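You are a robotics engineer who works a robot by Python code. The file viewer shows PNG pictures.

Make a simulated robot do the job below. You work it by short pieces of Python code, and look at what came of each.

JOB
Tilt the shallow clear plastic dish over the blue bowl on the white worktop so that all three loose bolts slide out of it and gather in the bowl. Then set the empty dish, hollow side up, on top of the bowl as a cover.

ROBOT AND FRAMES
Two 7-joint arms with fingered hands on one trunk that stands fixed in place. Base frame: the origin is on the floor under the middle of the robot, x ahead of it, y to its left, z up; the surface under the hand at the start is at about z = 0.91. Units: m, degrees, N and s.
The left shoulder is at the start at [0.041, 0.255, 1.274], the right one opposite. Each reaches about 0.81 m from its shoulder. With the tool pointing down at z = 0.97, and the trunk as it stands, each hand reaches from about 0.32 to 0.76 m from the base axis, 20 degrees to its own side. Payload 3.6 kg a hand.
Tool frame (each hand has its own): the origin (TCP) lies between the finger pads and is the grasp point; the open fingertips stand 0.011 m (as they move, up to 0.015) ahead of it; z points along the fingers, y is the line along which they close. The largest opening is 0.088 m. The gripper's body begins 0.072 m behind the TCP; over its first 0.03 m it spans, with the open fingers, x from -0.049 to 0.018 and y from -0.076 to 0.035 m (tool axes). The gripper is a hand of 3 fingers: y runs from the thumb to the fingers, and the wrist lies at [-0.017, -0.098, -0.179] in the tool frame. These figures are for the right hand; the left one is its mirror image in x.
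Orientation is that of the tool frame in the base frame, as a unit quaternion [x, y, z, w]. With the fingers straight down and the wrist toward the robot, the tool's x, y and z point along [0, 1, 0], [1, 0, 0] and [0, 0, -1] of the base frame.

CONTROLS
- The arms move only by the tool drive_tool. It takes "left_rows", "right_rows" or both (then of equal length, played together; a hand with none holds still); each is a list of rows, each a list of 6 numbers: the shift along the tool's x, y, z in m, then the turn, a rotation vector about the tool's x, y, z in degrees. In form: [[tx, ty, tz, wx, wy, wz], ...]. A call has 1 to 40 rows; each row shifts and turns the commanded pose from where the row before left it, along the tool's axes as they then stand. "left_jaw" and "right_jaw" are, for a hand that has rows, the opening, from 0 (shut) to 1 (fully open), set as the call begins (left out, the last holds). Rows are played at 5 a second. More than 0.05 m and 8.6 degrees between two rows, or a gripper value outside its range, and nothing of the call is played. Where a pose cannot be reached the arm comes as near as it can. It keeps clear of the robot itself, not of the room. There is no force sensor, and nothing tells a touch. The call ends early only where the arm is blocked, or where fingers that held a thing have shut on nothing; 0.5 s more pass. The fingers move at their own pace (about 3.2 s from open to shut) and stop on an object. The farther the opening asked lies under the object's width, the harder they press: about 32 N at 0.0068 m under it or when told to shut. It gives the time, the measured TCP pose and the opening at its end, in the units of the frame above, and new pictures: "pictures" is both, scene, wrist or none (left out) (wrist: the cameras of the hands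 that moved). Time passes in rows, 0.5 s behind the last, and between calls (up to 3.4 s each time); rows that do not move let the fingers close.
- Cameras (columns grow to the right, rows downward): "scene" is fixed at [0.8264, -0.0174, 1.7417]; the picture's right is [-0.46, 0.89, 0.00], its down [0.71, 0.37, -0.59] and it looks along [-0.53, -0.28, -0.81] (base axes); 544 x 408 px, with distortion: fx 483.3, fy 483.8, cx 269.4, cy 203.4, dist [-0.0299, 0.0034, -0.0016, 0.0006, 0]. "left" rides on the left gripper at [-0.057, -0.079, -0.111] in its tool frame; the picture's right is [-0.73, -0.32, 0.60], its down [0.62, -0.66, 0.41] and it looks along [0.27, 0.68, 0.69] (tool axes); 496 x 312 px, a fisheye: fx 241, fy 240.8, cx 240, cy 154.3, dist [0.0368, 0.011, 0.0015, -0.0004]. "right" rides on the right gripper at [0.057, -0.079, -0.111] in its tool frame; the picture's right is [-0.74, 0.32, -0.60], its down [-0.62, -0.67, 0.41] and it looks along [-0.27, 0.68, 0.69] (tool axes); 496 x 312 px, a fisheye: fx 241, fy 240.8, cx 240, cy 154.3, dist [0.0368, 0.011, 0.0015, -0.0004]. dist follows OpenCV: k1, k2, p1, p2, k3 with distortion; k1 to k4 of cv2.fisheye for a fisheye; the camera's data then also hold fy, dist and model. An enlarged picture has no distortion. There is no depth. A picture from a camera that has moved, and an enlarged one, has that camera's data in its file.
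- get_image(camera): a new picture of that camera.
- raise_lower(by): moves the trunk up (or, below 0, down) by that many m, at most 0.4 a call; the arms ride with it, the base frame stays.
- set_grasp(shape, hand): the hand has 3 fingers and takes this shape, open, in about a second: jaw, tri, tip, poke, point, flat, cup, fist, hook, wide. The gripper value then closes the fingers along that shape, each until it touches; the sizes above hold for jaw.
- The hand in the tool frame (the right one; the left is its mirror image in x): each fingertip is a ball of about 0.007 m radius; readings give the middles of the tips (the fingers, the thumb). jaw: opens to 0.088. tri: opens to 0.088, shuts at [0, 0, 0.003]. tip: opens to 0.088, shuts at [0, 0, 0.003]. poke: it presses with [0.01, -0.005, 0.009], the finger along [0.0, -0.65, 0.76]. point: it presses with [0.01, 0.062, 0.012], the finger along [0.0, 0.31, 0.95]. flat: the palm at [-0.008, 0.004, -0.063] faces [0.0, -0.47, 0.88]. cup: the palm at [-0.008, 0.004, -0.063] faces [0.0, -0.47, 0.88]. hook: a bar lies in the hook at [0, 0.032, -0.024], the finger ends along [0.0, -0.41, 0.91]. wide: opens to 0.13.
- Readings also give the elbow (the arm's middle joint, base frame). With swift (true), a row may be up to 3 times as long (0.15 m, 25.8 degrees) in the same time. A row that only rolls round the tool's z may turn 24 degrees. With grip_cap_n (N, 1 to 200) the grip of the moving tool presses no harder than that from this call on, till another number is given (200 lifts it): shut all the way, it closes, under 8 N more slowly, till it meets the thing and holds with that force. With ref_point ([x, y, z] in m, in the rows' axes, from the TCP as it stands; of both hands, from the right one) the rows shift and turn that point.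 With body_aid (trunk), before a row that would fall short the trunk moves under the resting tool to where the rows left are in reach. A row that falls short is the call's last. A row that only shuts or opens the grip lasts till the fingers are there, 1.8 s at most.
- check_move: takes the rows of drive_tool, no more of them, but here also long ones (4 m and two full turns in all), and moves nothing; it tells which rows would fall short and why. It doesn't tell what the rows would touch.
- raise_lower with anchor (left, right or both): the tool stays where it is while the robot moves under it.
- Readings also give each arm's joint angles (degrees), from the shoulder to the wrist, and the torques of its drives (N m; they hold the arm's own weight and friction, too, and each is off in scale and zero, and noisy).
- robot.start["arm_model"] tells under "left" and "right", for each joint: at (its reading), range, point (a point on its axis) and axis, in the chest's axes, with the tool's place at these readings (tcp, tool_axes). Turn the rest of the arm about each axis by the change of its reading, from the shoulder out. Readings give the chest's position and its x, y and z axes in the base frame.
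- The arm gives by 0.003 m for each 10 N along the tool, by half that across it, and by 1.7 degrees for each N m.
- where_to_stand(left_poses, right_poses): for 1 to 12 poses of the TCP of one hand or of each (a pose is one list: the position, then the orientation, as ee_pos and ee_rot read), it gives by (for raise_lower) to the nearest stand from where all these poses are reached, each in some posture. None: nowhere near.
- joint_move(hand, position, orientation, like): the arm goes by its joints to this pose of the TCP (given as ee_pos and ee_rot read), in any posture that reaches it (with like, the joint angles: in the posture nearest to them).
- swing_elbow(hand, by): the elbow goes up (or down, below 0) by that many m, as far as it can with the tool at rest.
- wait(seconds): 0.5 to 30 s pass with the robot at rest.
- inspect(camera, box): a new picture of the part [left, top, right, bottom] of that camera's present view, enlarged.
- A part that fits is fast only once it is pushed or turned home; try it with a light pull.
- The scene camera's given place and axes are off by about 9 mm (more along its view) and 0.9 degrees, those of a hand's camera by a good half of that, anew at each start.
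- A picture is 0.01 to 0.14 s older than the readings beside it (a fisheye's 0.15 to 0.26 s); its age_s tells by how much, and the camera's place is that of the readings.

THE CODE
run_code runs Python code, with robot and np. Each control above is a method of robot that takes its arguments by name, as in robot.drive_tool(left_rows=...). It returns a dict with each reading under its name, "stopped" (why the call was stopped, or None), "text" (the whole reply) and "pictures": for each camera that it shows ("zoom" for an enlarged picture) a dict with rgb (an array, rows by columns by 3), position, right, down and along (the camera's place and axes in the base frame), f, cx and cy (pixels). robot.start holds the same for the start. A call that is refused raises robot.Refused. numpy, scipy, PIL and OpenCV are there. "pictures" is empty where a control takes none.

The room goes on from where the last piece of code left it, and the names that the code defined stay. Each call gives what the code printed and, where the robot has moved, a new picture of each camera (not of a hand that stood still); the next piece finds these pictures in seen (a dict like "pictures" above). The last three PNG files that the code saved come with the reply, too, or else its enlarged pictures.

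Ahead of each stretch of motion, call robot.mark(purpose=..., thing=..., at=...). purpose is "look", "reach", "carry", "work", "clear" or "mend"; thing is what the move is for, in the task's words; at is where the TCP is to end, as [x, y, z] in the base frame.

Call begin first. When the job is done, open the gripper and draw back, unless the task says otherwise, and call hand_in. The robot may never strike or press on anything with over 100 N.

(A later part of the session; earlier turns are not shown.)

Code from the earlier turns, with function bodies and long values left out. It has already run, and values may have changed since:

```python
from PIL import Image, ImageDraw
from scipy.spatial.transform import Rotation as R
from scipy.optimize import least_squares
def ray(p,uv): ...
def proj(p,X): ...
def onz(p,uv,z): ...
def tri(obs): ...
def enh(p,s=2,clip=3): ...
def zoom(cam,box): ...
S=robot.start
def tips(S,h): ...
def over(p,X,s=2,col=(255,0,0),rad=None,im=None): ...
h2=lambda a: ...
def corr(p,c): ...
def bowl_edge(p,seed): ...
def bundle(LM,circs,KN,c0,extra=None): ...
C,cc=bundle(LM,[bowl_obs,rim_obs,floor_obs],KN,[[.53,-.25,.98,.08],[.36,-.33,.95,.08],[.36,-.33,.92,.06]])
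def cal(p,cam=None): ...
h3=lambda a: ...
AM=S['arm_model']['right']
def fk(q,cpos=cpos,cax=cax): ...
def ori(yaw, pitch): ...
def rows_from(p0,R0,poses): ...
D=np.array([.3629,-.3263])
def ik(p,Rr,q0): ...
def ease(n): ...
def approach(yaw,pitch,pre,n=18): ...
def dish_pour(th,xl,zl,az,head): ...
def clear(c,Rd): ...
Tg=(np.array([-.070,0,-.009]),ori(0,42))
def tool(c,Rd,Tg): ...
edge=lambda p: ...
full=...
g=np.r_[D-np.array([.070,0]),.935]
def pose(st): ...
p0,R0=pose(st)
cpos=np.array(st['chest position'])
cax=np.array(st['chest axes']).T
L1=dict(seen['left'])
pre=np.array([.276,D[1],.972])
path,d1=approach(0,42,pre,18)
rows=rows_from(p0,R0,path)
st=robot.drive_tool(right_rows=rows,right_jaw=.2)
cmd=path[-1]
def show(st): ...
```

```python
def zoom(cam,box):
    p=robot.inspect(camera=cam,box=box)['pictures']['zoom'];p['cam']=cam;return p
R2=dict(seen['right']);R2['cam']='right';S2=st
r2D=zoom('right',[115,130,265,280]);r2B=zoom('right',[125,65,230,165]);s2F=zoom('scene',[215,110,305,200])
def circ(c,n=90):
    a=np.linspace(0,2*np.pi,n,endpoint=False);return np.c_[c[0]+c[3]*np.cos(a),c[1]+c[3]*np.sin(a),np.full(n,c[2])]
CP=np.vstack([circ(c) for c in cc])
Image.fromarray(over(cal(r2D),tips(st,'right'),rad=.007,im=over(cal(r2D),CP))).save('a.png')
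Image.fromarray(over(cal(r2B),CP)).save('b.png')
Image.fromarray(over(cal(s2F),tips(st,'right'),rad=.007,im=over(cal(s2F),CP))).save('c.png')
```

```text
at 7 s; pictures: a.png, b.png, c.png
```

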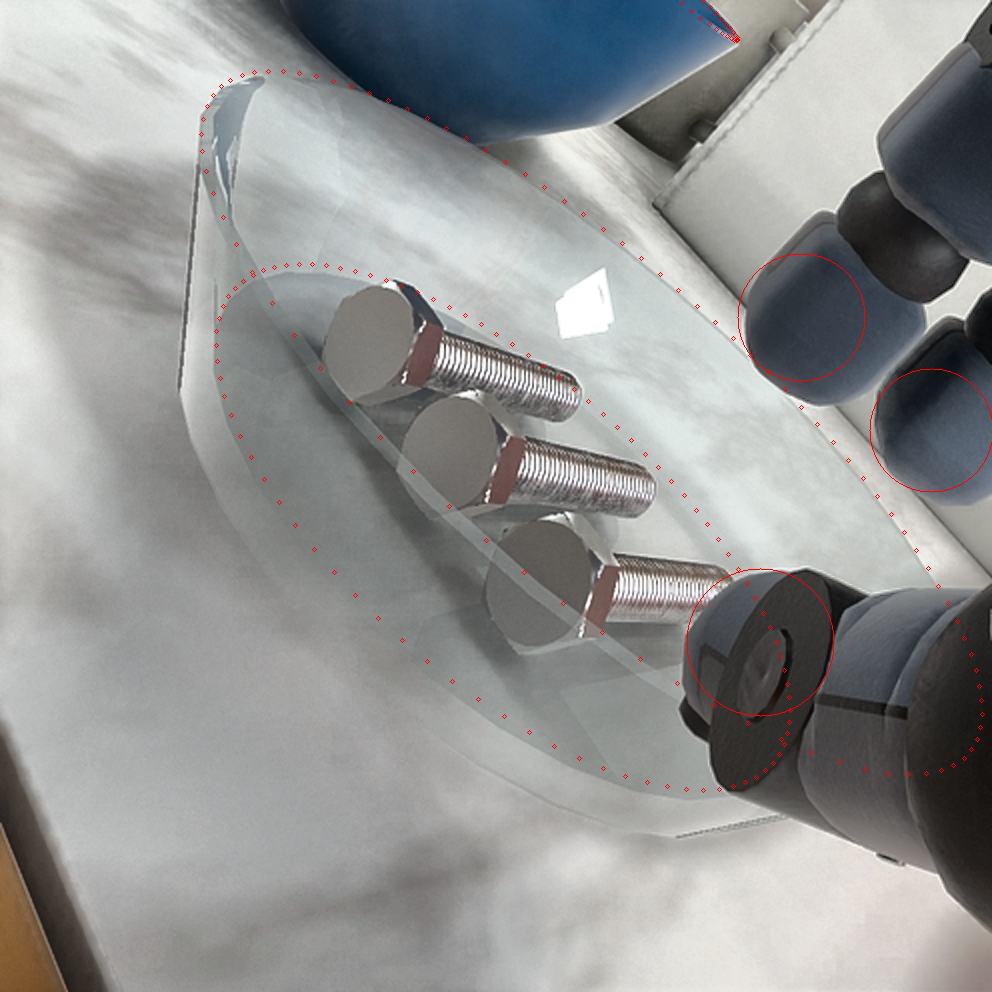

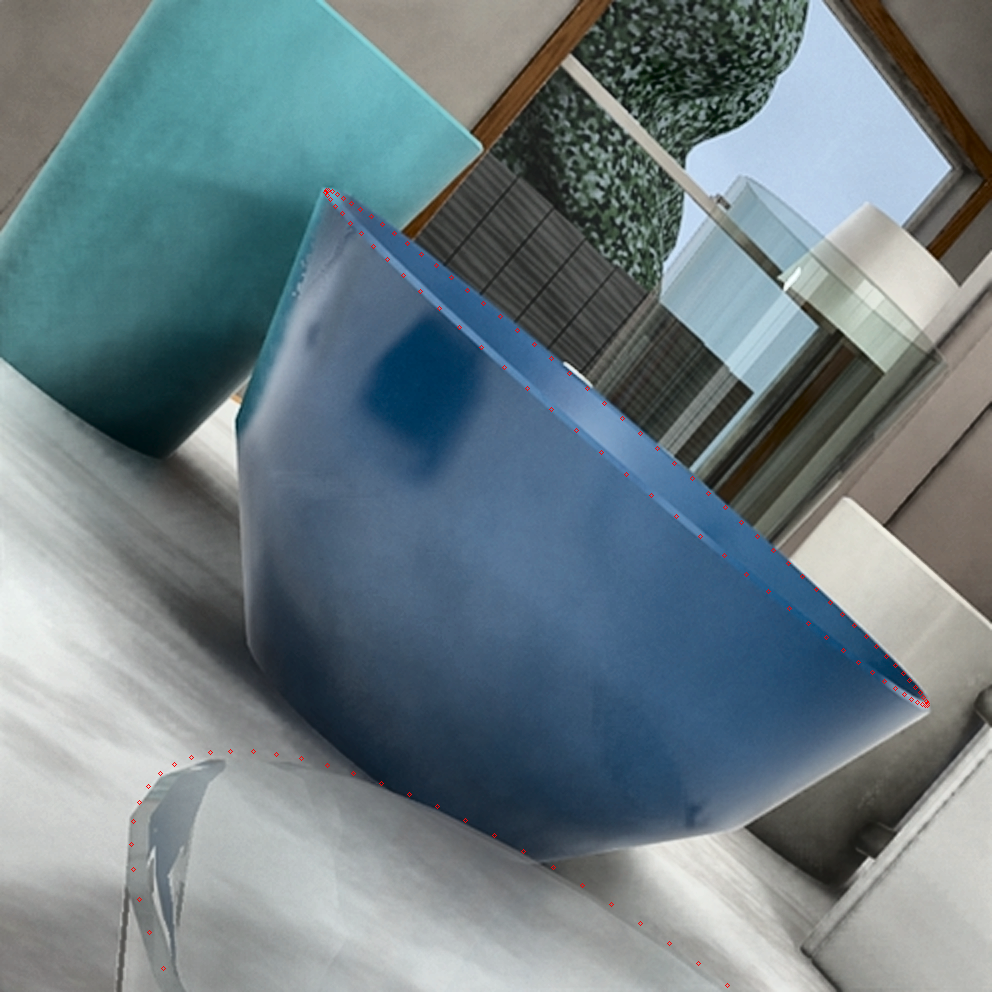

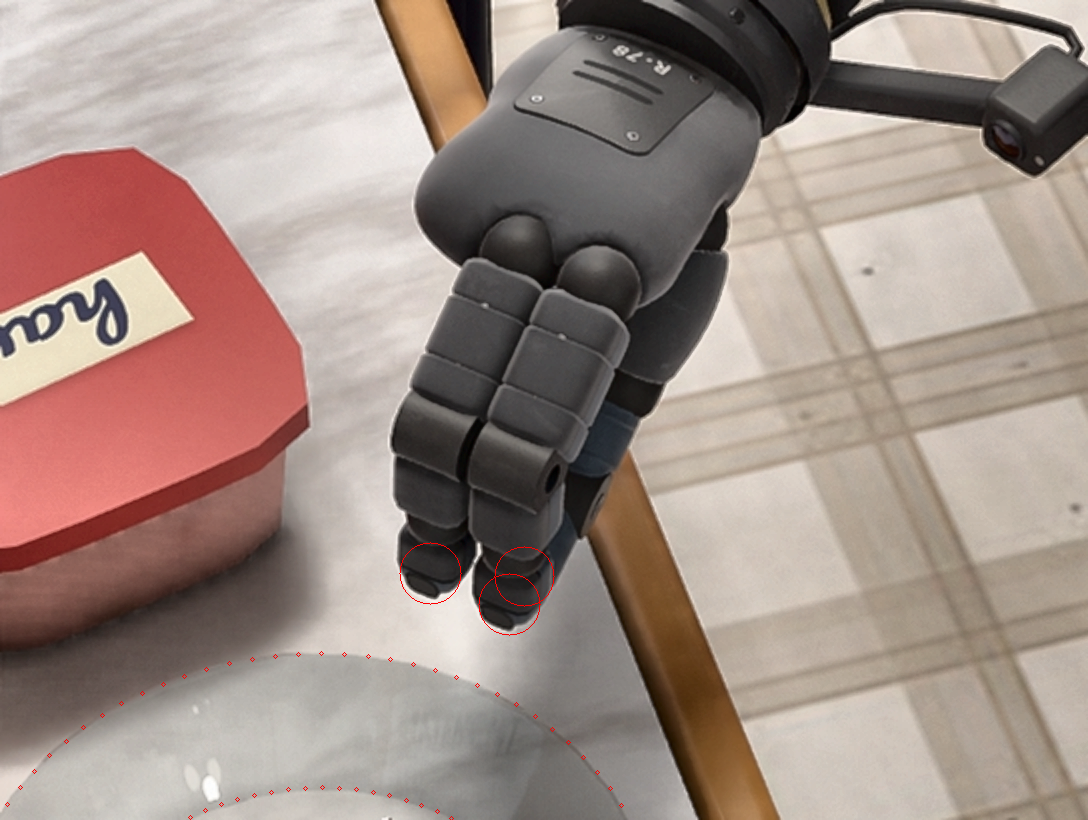

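```python
gi=robot.get_image(camera='right');print(gi.keys(),gi['text'])
cam0=S['pictures']['right'];pS,RS=pose(S)
def camR(p): return R.from_matrix(np.c_[p['right'],p['down'],p['along']])
Tc=(RS.inv().apply(cam0['position']-pS),RS.inv()*camR(cam0));print(Tc[0])
def tcp_from_cam(p):
    Rr=camR(p)*Tc[1].inv();return p['position']-Rr.apply(Tc[0]),Rr
for p in (R2,r2D,gi['pictures']['right']):
    a,b=tcp_from_cam(p);print(a,b.as_quat())
print(open('now.json').read()[:1500])
q=cal(r2D)
for z in (.913,.914,.915):
    P=onz(q,h2([(180,390),(200,480),(240,560),(300,630),(450,755),(560,810),(678,837)]),z);print(z,np.hypot(*(P[:,:2]-D).T))
for z in (.9425,.943,.9435):
    P=onz(q,h2([(200,125),(207,200),(250,290),(330,385),(430,495),(520,580),(600,645),(680,700),(260,75),(400,108),(560,200),(700,310),(880,500)]),z);print(z,np.hypot(*(P[:,:2]-D).T))
Image.fromarray(enh(r2D,2,4)).save('a.png')
```

```text
dict_keys(['stopped', 'text', 'taken', 'pictures']) taken
[ 0.0576 -0.0778 -0.1111]
[ 0.2744 -0.3254  0.9759] [0.6613 0.6588 0.2509 0.2563]
[ 0.2744 -0.3254  0.9759] [0.6613 0.6588 0.2509 0.2563]
[ 0.2744 -0.3254  0.9759] [0.6613 0.6588 0.2509 0.2563]
{"scene": "pics/035_scene", "right": "pics/035_right", "left": "pics/035_left"}
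0.913 [0.0596 0.0613 0.0629 0.0627 0.0623 0.0615 0.0612]
0.914 [0.0605 0.0626 0.0644 0.0643 0.0639 0.0629 0.062 ]
0.915 [0.0614 0.0639 0.0659 0.0659 0.0655 0.0642 0.063 ]
0.9425 [0.077  0.0773 0.0776 0.0756 0.0759 0.0767 0.0774 0.0778 0.0778 0.0794 0.0808 0.0816 0.0813]
0.943 [0.0772 0.0779 0.0784 0.0766 0.077  0.0778 0.0784 0.0788 0.0773 0.078  0.0787 0.0794 0.0795]
0.9435 [0.0775 0.0785 0.0793 0.0776 0.0781 0.0789 0.0794 0.0797 0.0769 0.0766 0.0767 0.0771 0.0777]
at 7 s; pictures: a.png
```

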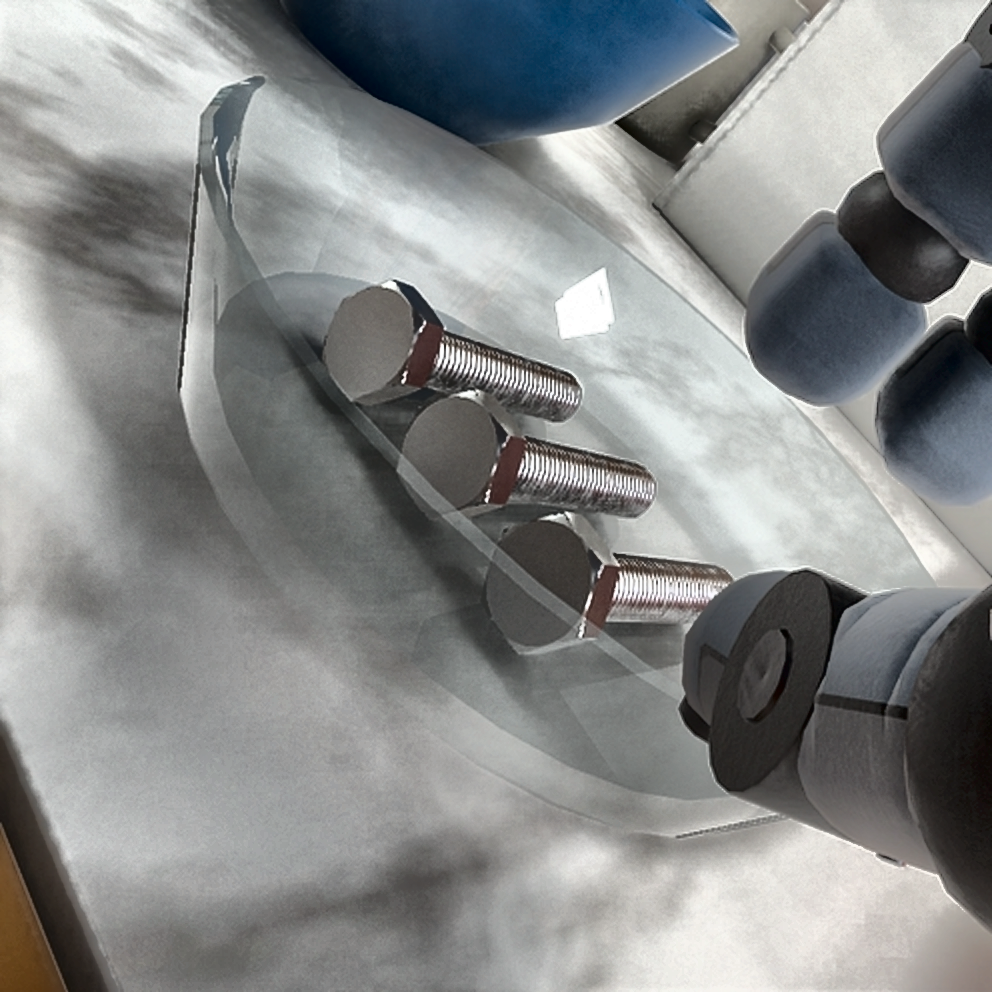

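```python
from scipy.spatial.transform import Slerp
def lin(a,b,n,e=True):
    sl=Slerp([0,1],R.concatenate([a[1],b[1]]))
    return [(a[0]*(1-s)+b[0]*s,sl(s)) for s in (ease(n) if e else np.arange(1,n+1)/n)]
cur=(np.array([.275,-.3252,.9755]),ori(0,42))
G=(np.array([.2916,-.3263,.9341]),ori(0,36))
path=lin(cur,G,6)
robot.mark(purpose='reach',thing='shallow clear plastic dish',at=[float(v) for v in G[0]])
st=robot.drive_tool(right_rows=rows_from(*cur,path));cur=path[-1];show(st)
r3D=zoom('right',[110,90,300,280]);s3F=zoom('scene',[190,150,300,250])
print(tcp_from_cam(r3D)[0])
Image.fromarray(over(cal(r3D),tips(st,'right'),rad=.007,im=over(cal(r3D),CP))).save('a.png')
Image.fromarray(over(cal(s3F),tips(st,'right'),rad=.007,im=over(cal(s3F),CP))).save('c.png')
```

```text
stopped None t 8.3
right_ee_pos [0.2918, -0.3246, 0.9336]
right_ee_rot [0.674, 0.671, 0.218, 0.219]
right_opening 0.0171
right_shape jaw
right_fingertips [[0.01, 0.0162, 0.0027], [-0.0104, 0.0156, 0.0034], [0.0002, -0.0166, 0.0029]]
right_joint angles [-43.3, 12.1, 8.7, 118.6, 53.3, -2.5, -38.5]
right_joint torques [-3.13, 2.54, 1.97, 5.43, -0.08, 0.55, 0.01]
right_elbow [-0.1607, -0.3253, 1.122]
chest position [0.0108, -0.0005, 1.3598]
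[ 0.2905 -0.3247  0.9329]
at 8 s; pictures: scene, right, a.png, c.png
```

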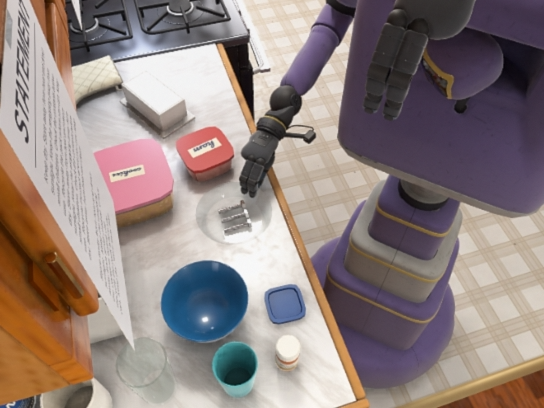

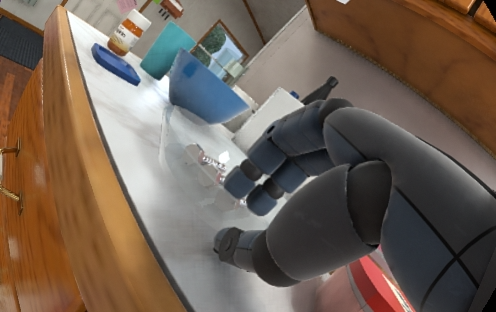

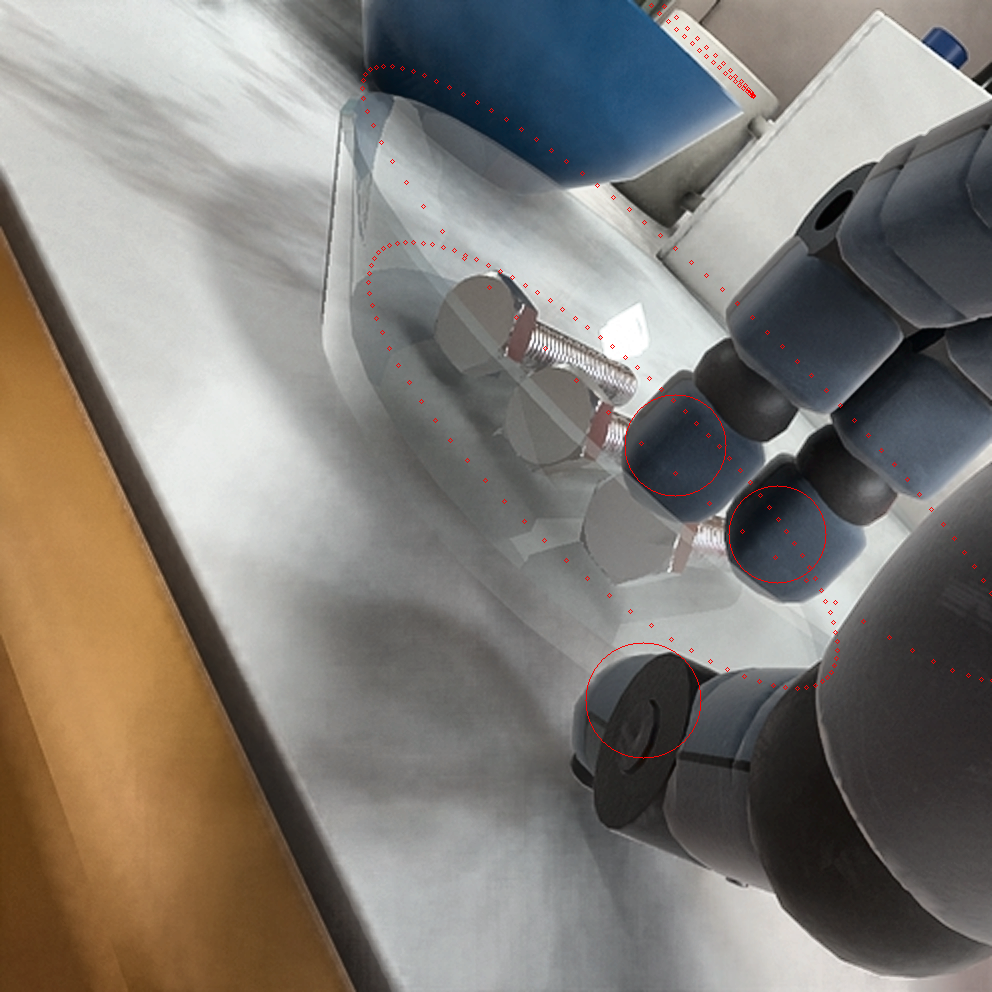

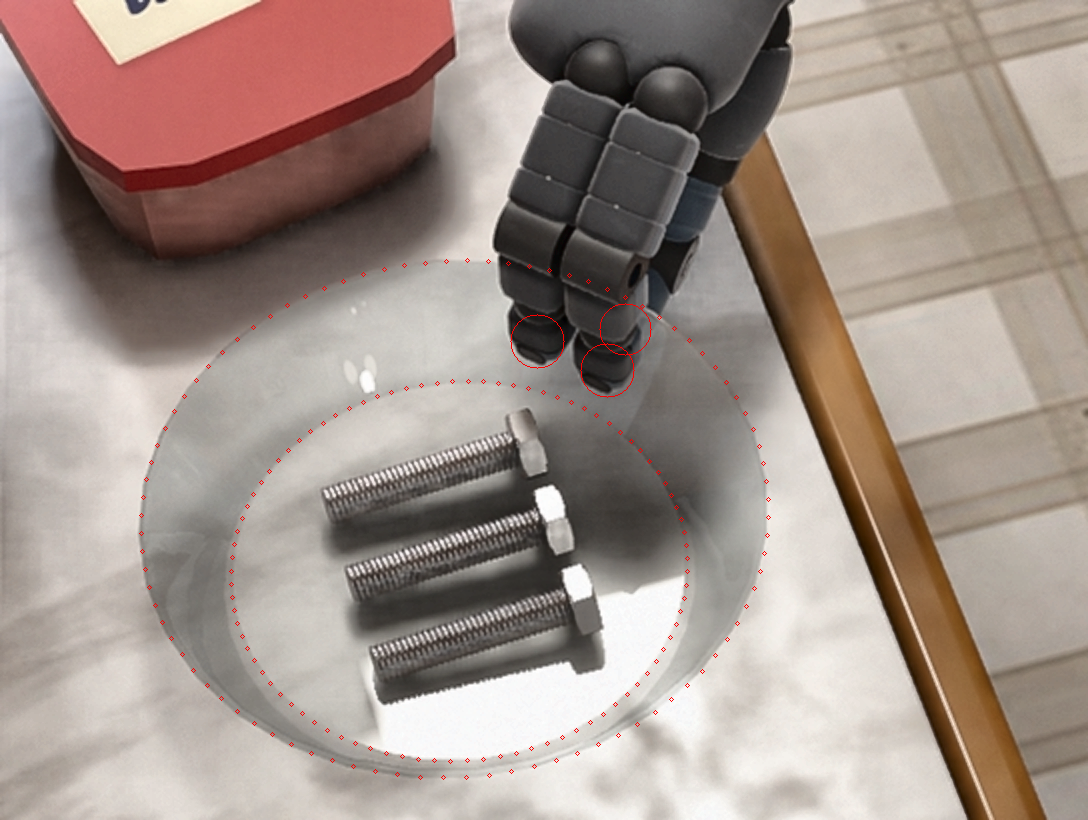

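```python
r3b=zoom('right',[110,90,300,280])
print(tcp_from_cam(r3b)[0],tcp_from_cam(r3b)[1].as_quat(),tcp_from_cam(r3D)[1].as_quat(),r3b['age_s'],r3b['f'],r3b['cx'],r3b['cy'])
R3=dict(seen['right']);R3['cam']='right'
Image.fromarray(over(cal(r3b),tips(st,'right'),rad=.007,im=over(cal(r3b),CP))).save('a.png')
E=np.array([[.5795-t,.0306-t,.914] for t in np.arange(0,.5,.01)])
Image.fromarray(np.vstack([over(cal(R2),np.vstack([CP,E,[[.7444,-.1996,1.2793]]])),over(cal(R3),np.vstack([CP,E]))])).save('b.png')
```

```text
[ 0.2905 -0.3247  0.9329] [0.6741 0.6709 0.2178 0.2194] [0.6741 0.6709 0.2178 0.2194] 0.226 535.7 347.4 160.0
at 8 s; pictures: a.png, b.png
```

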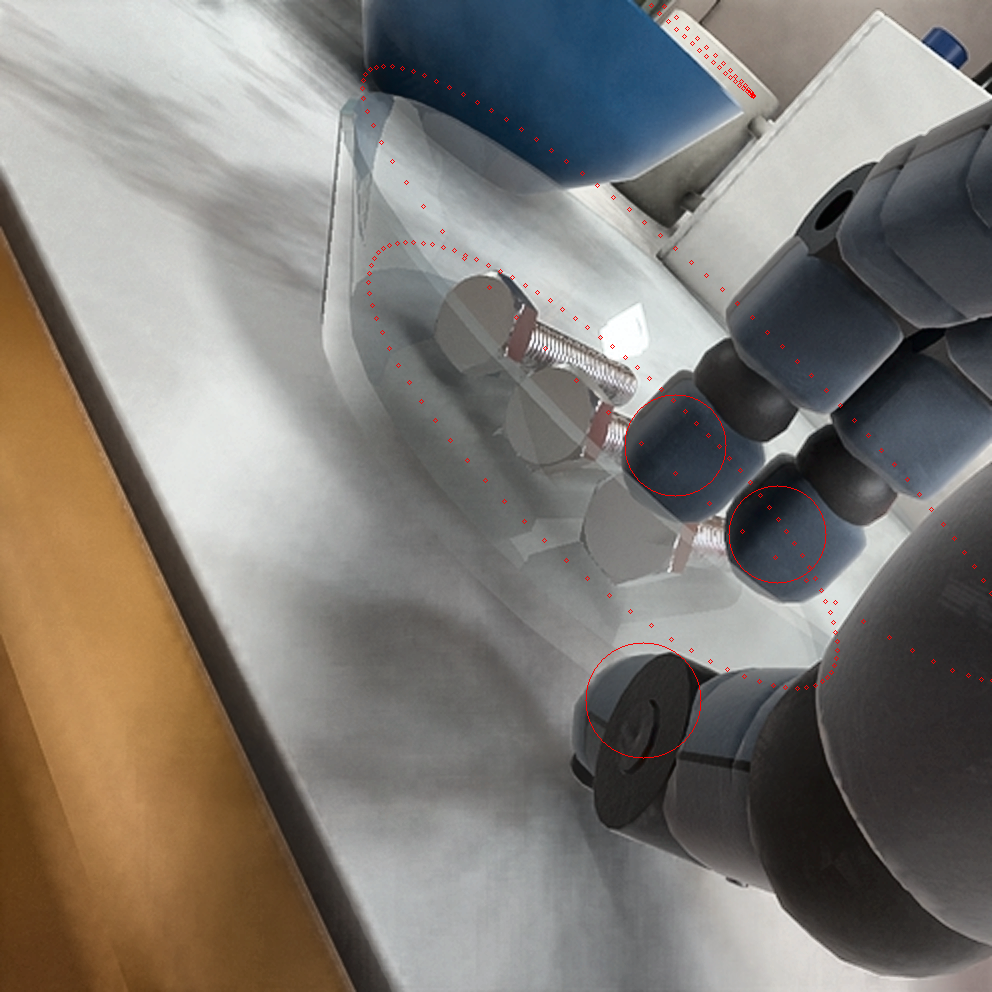

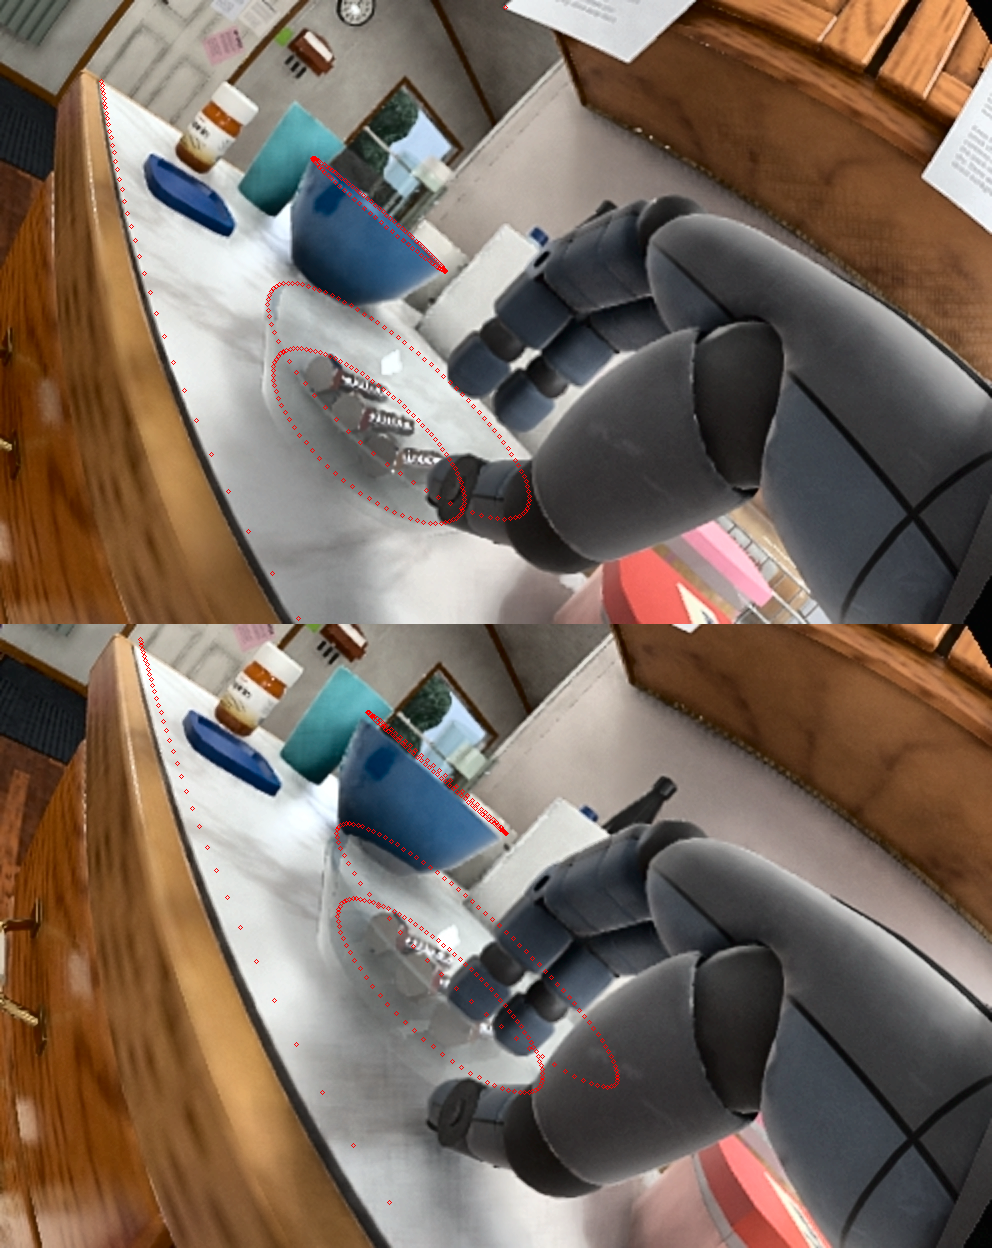

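```python
st=robot.drive_tool(right_rows=[[0]*6],right_jaw=0);show(st)
r4D=zoom('right',[110,90,300,280]);s4F=zoom('scene',[190,150,300,250]);S4=st
print(tcp_from_cam(r4D)[0])
Image.fromarray(over(cal(r4D),tips(st,'right'),rad=.007,im=over(cal(r4D),CP))).save('a.png')
Image.fromarray(over(cal(s4F),tips(st,'right'),rad=.007,im=over(cal(s4F),CP))).save('c.png')
```

```text
stopped None t 9.6
right_ee_pos [0.2919, -0.3247, 0.9331]
right_ee_rot [0.674, 0.671, 0.219, 0.218]
right_opening 0.0
right_shape jaw
right_fingertips [[0.0102, 0.0069, 0.003], [-0.0097, 0.0065, 0.0029], [0.0003, -0.0049, 0.0014]]
right_joint angles [-43.3, 12.1, 8.7, 118.5, 53.3, -2.4, -38.4]
right_joint torques [-2.93, 3.27, 1.51, 5.41, 0.01, 0.71, 0.07]
right_elbow [-0.1607, -0.3253, 1.122]
chest position [0.0108, -0.0005, 1.3597]
[ 0.2907 -0.3249  0.9325]
at 10 s; pictures: scene, right, a.png, c.png
```

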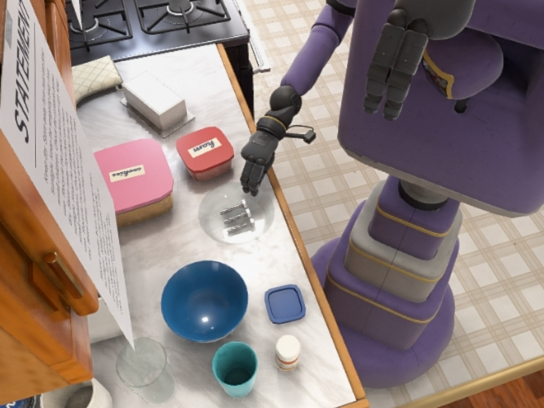

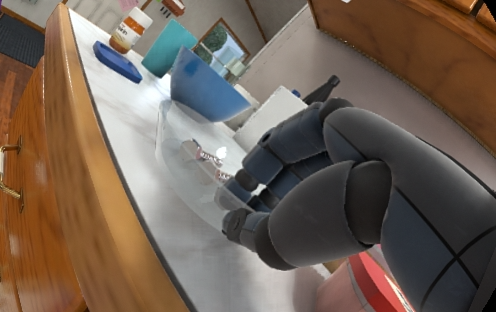

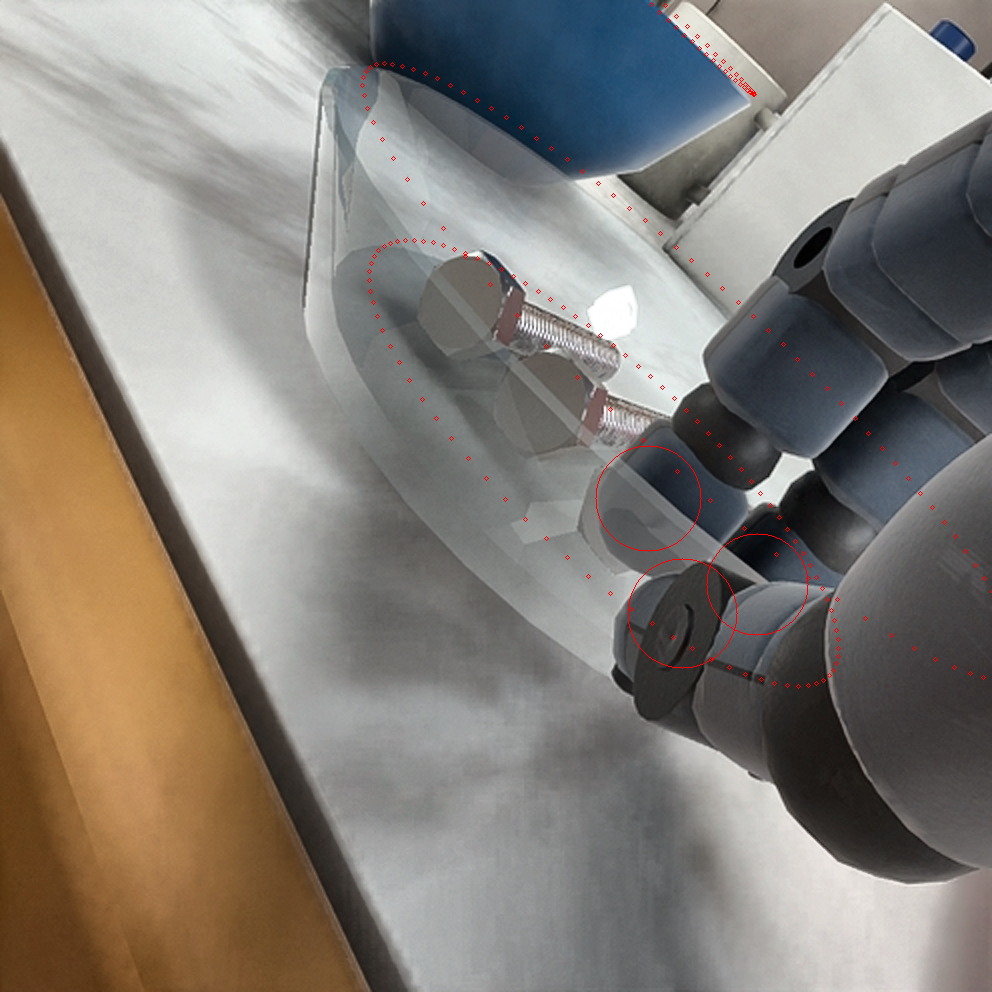

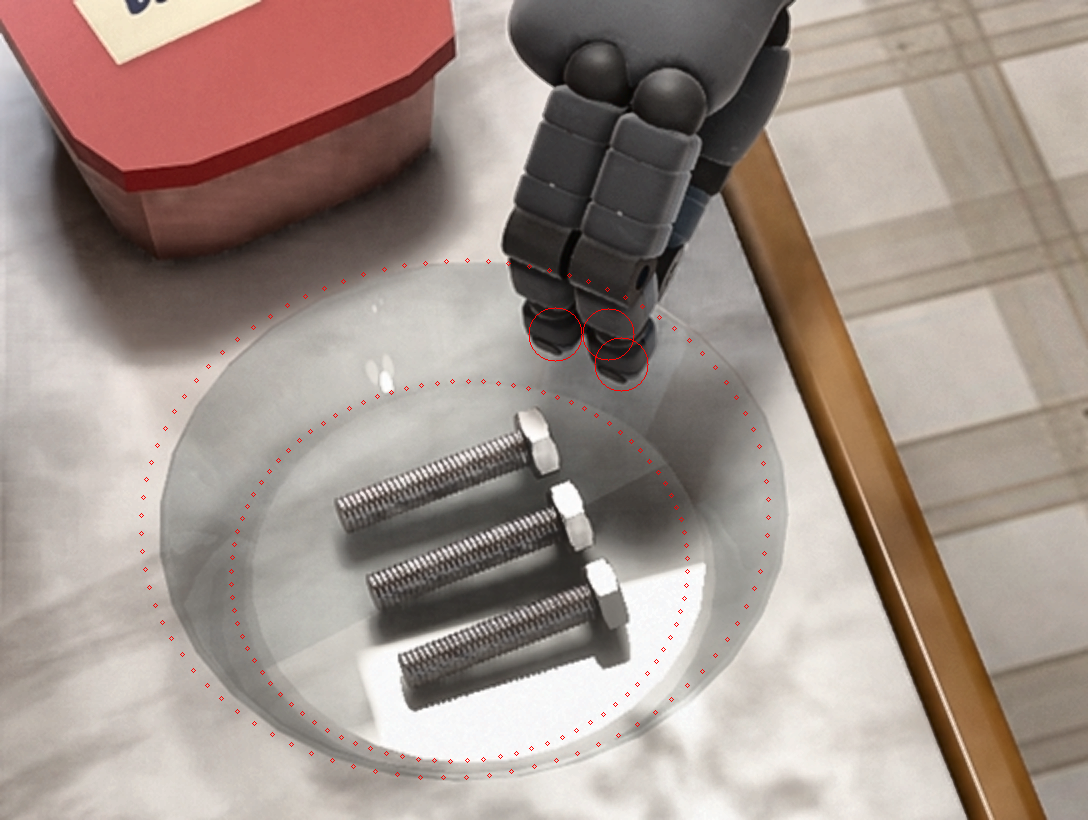

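```python
cur=(np.array([.2915,-.3248,.9335]),ori(0,36))
tgt=(np.array([.312,-.322,.995]),ori(1,37))
path=lin(cur,tgt,8)
rows=rows_from(*cur,path)
print(robot.check_move(right_rows=rows)['text'])
robot.mark(purpose='carry',thing='shallow clear plastic dish',at=[.44,-.315,1.03])
st=robot.drive_tool(right_rows=rows);cur=path[-1];show(st)
r5D=zoom('right',[110,70,300,260]);s5F=zoom('scene',[190,135,300,235]);l5=zoom('left',[420,165,496,255]);S5=st
print(tcp_from_cam(r5D)[0])
Image.fromarray(over(cal(r5D),CP)).save('a.png')
Image.fromarray(enh(s5F)).save('b.png')
Image.fromarray(enh(l5)).save('c.png')
```

```text
every row is in reach
right fingertips at the last pose, as now bent (base frame): [[0.32, -0.312, 0.996], [0.32, -0.332, 0.996], [0.31, -0.323, 0.99]]
stopped None t 11.5
right_ee_pos [0.3135, -0.3204, 0.993]
right_ee_rot [0.667, 0.675, 0.224, 0.222]
right_opening 0.0
right_shape jaw
right_fingertips [[0.0103, 0.0074, 0.0038], [-0.01, 0.0078, 0.0045], [0.0, -0.0037, 0.001]]
right_joint angles [-39.6, 1.8, 17.2, 129.4, 49.6, -20.5, -39.0]
right_joint torques [-1.85, 1.69, 1.28, 6.43, 0.22, 1.07, 0.09]
right_elbow [-0.1567, -0.2736, 1.107]
chest position [0.0108, -0.0012, 1.3611]
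[ 0.3137 -0.3198  0.9927]
at 12 s; pictures: scene, right, a.png, b.png, c.png
```

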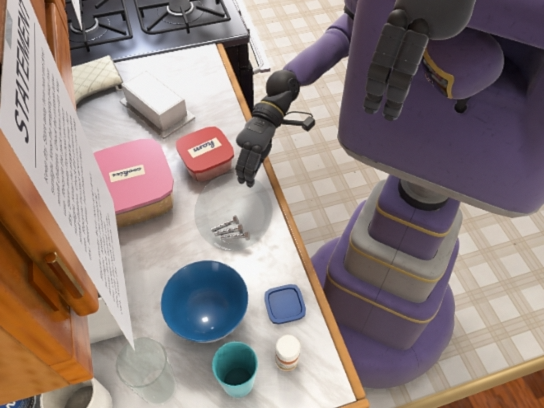

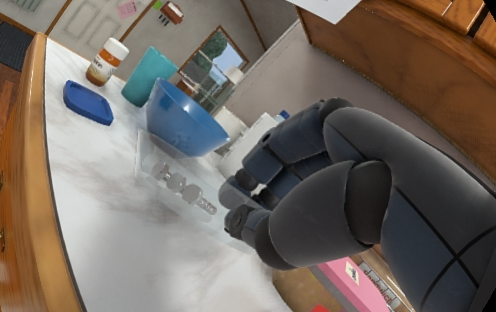

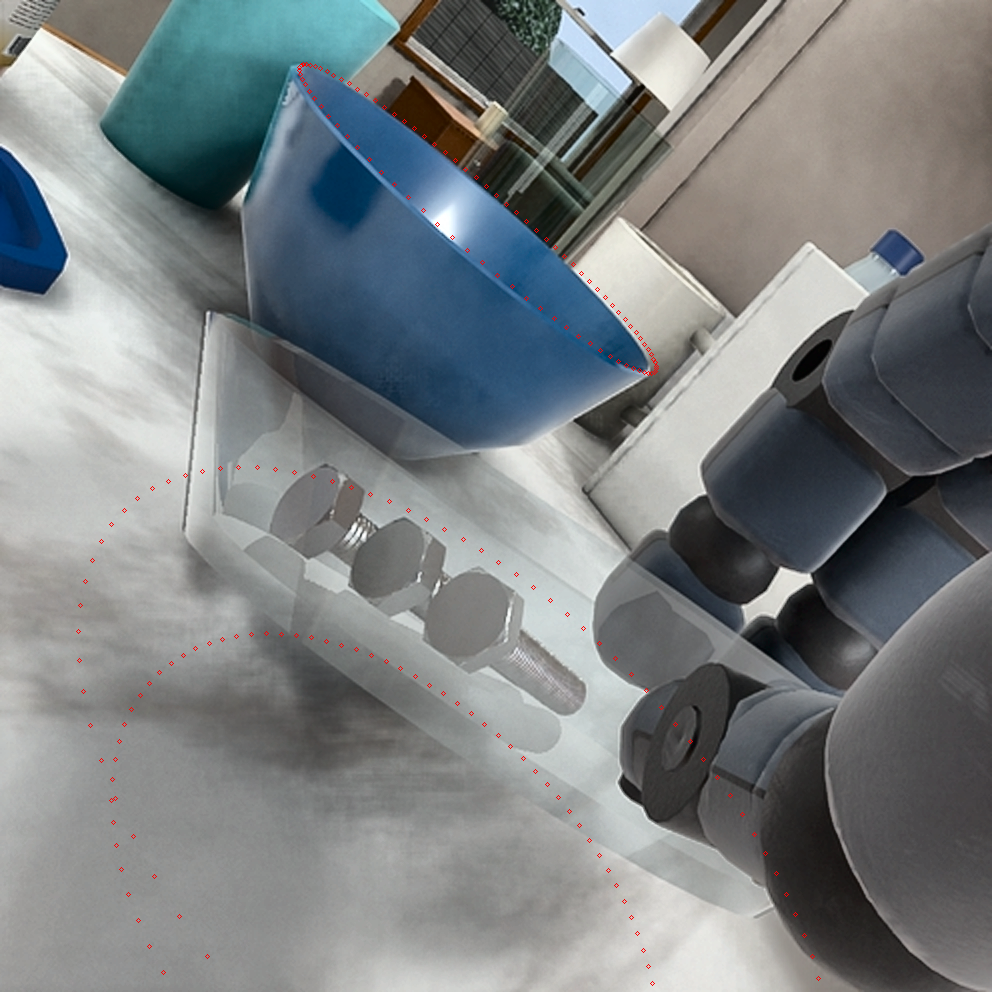

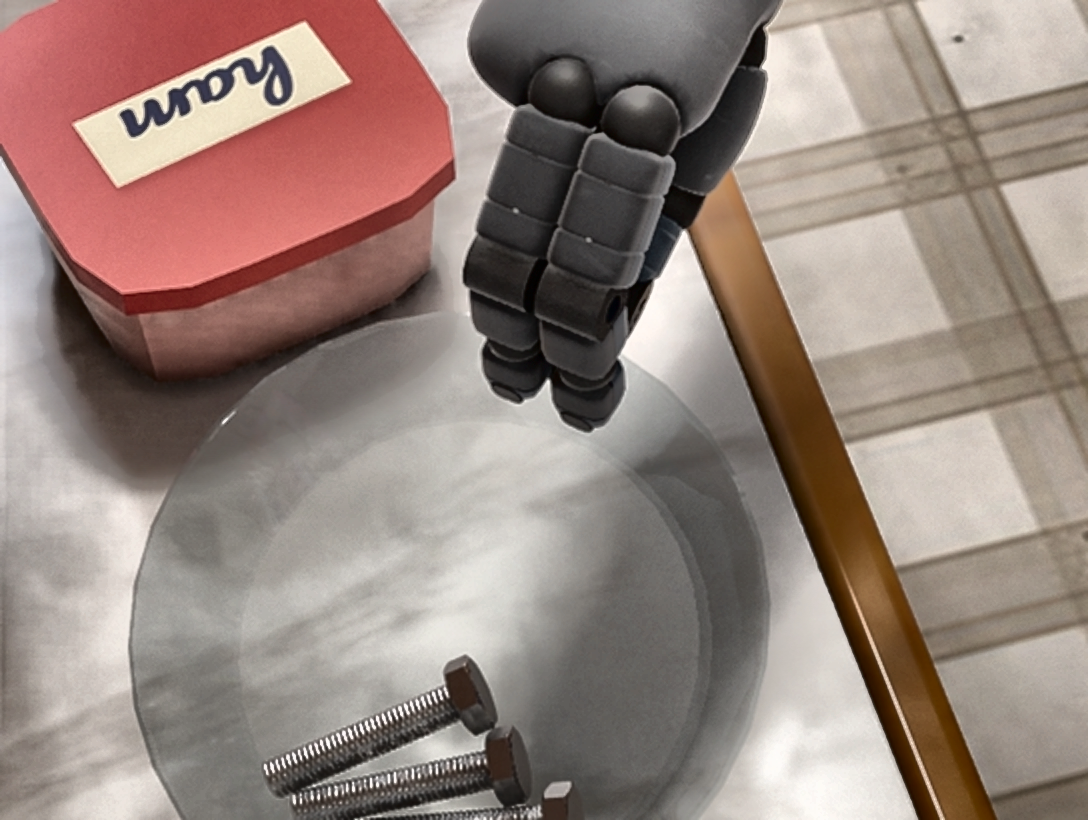

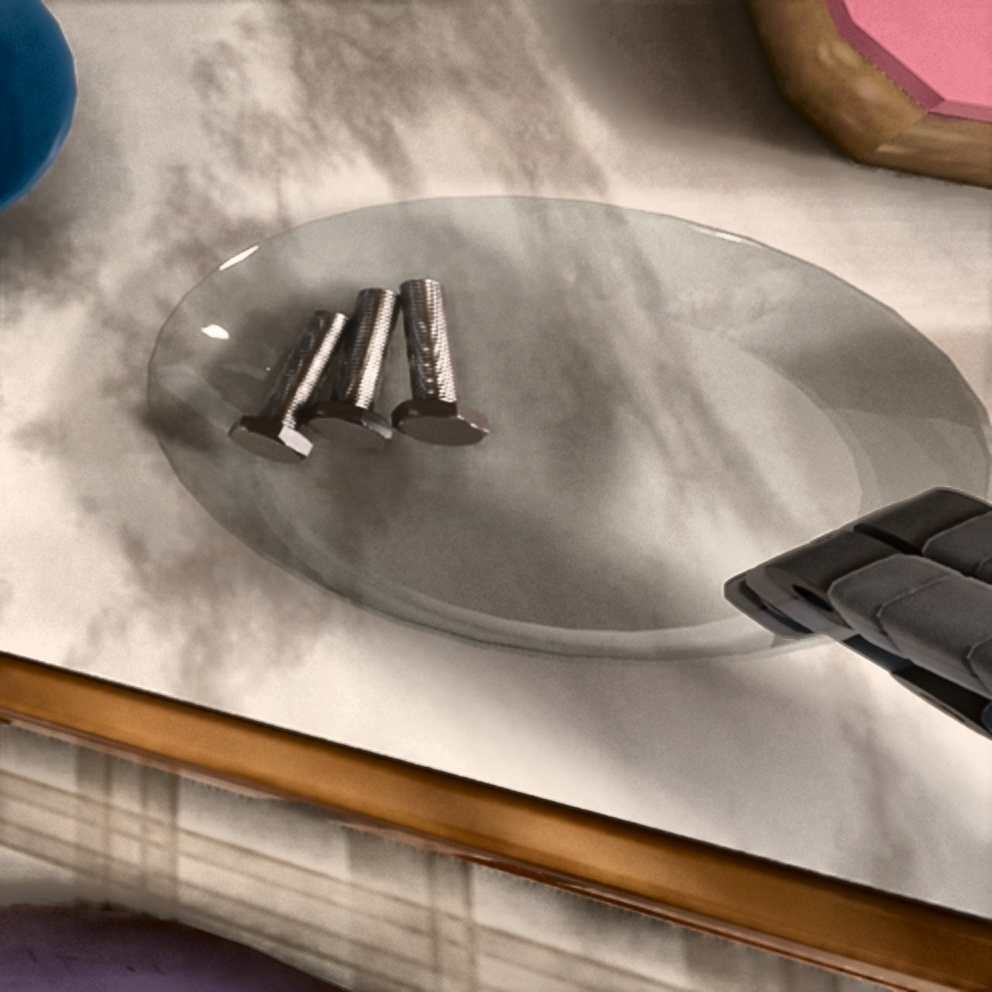

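```python
s5=zoom('scene',[180,165,300,255])
RD=.0775;RF=.0575;ZF=-.0262;RO=.0605;HD=.030
def dcirc(c,Rd,r,z,n=90):
    a=np.linspace(0,2*np.pi,n,endpoint=False);return c+Rd.apply(np.c_[r*np.cos(a),r*np.sin(a),np.full(n,z)])
def dpts(c,Rd): return np.vstack([dcirc(c,Rd,RD,0),dcirc(c,Rd,RF,ZF),dcirc(c,Rd,RO,-HD)])
KIND={'rim':(RD,0),'floor':(RF,ZF),'base':(RO,-HD)}
def fit_dish(obs,c0,rv0=(0,0)):
    def f(x):
        Rd=R.from_rotvec([x[3],x[4],0]);res=[]
        for p,k,uv in obs:
            q=cal(p);P=dcirc(x[:3],Rd,*KIND[k],n=2880)-q['position']
            for d in ray(q,uv): res.append(np.linalg.norm(np.cross(P,d),axis=1).min()*1000)
        return np.array(res)
    s=least_squares(f,np.r_[c0,np.radians(rv0)],x_scale=[.001]*3+[.01]*2,loss='soft_l1',diff_step=1e-4)
    Rd=R.from_rotvec([s.x[3],s.x[4],0]);n=Rd.apply([0,0,1])
    print('c',s.x[:3],'tilt',np.degrees(np.arccos(n[2])).round(1),'toward',np.degrees(np.arctan2(n[1],n[0])).round(1),'rms',np.sqrt(np.mean(s.fun**2)).round(2),'lowest',dcirc(s.x[:3],Rd,RO,-HD)[:,2].min().round(4))
    return s.x[:3],Rd
obs=[(s5F,'rim',h2([(129,640),(137,570),(160,505),(222,425),(290,362),(380,321),(450,312),(650,375),(705,430),(745,505),(768,600),(765,680),(742,765),(712,815),(145,745),(178,812)])),
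(s5F,'floor',h2([(242,650),(255,560),(330,465),(410,430),(490,421),(620,462),(675,535),(698,620),(690,715)])),
(l5,'rim',h2([(148,385),(165,325),(220,265),(300,225),(400,201),(500,195),(620,206),(740,240),(850,290),(935,355),(985,430),(165,455),(230,530),(330,592),(460,638),(600,659),(720,655)])),
(r5D,'rim',h2([(208,312),(260,328),(330,367),(430,430),(700,607),(780,660)])),
(r5D,'base',h2([(184,530),(230,595),(330,675),(500,785),(680,885),(755,917)]))]
c5,Rd5=fit_dish(obs,[.38,-.315,.975],(0,25))
Image.fromarray(over(cal(r5D),dpts(c5,Rd5))).save('a.png')
Image.fromarray(over(cal(s5),dpts(c5,Rd5))).save('b.png')
T=Rd5.inv().apply(tips(st,'right')-c5);print(np.c_[np.hypot(T[:,0],T[:,1]),T[:,2]])
```

```text
c [ 0.3804 -0.3168  0.9737] tilt 24.0 toward 8.1 rms 0.86 lowest 0.9217
[[ 0.0625 -0.0044]
 [ 0.0625 -0.0055]
 [ 0.07   -0.0132]]
at 12 s; pictures: a.png, b.png
```

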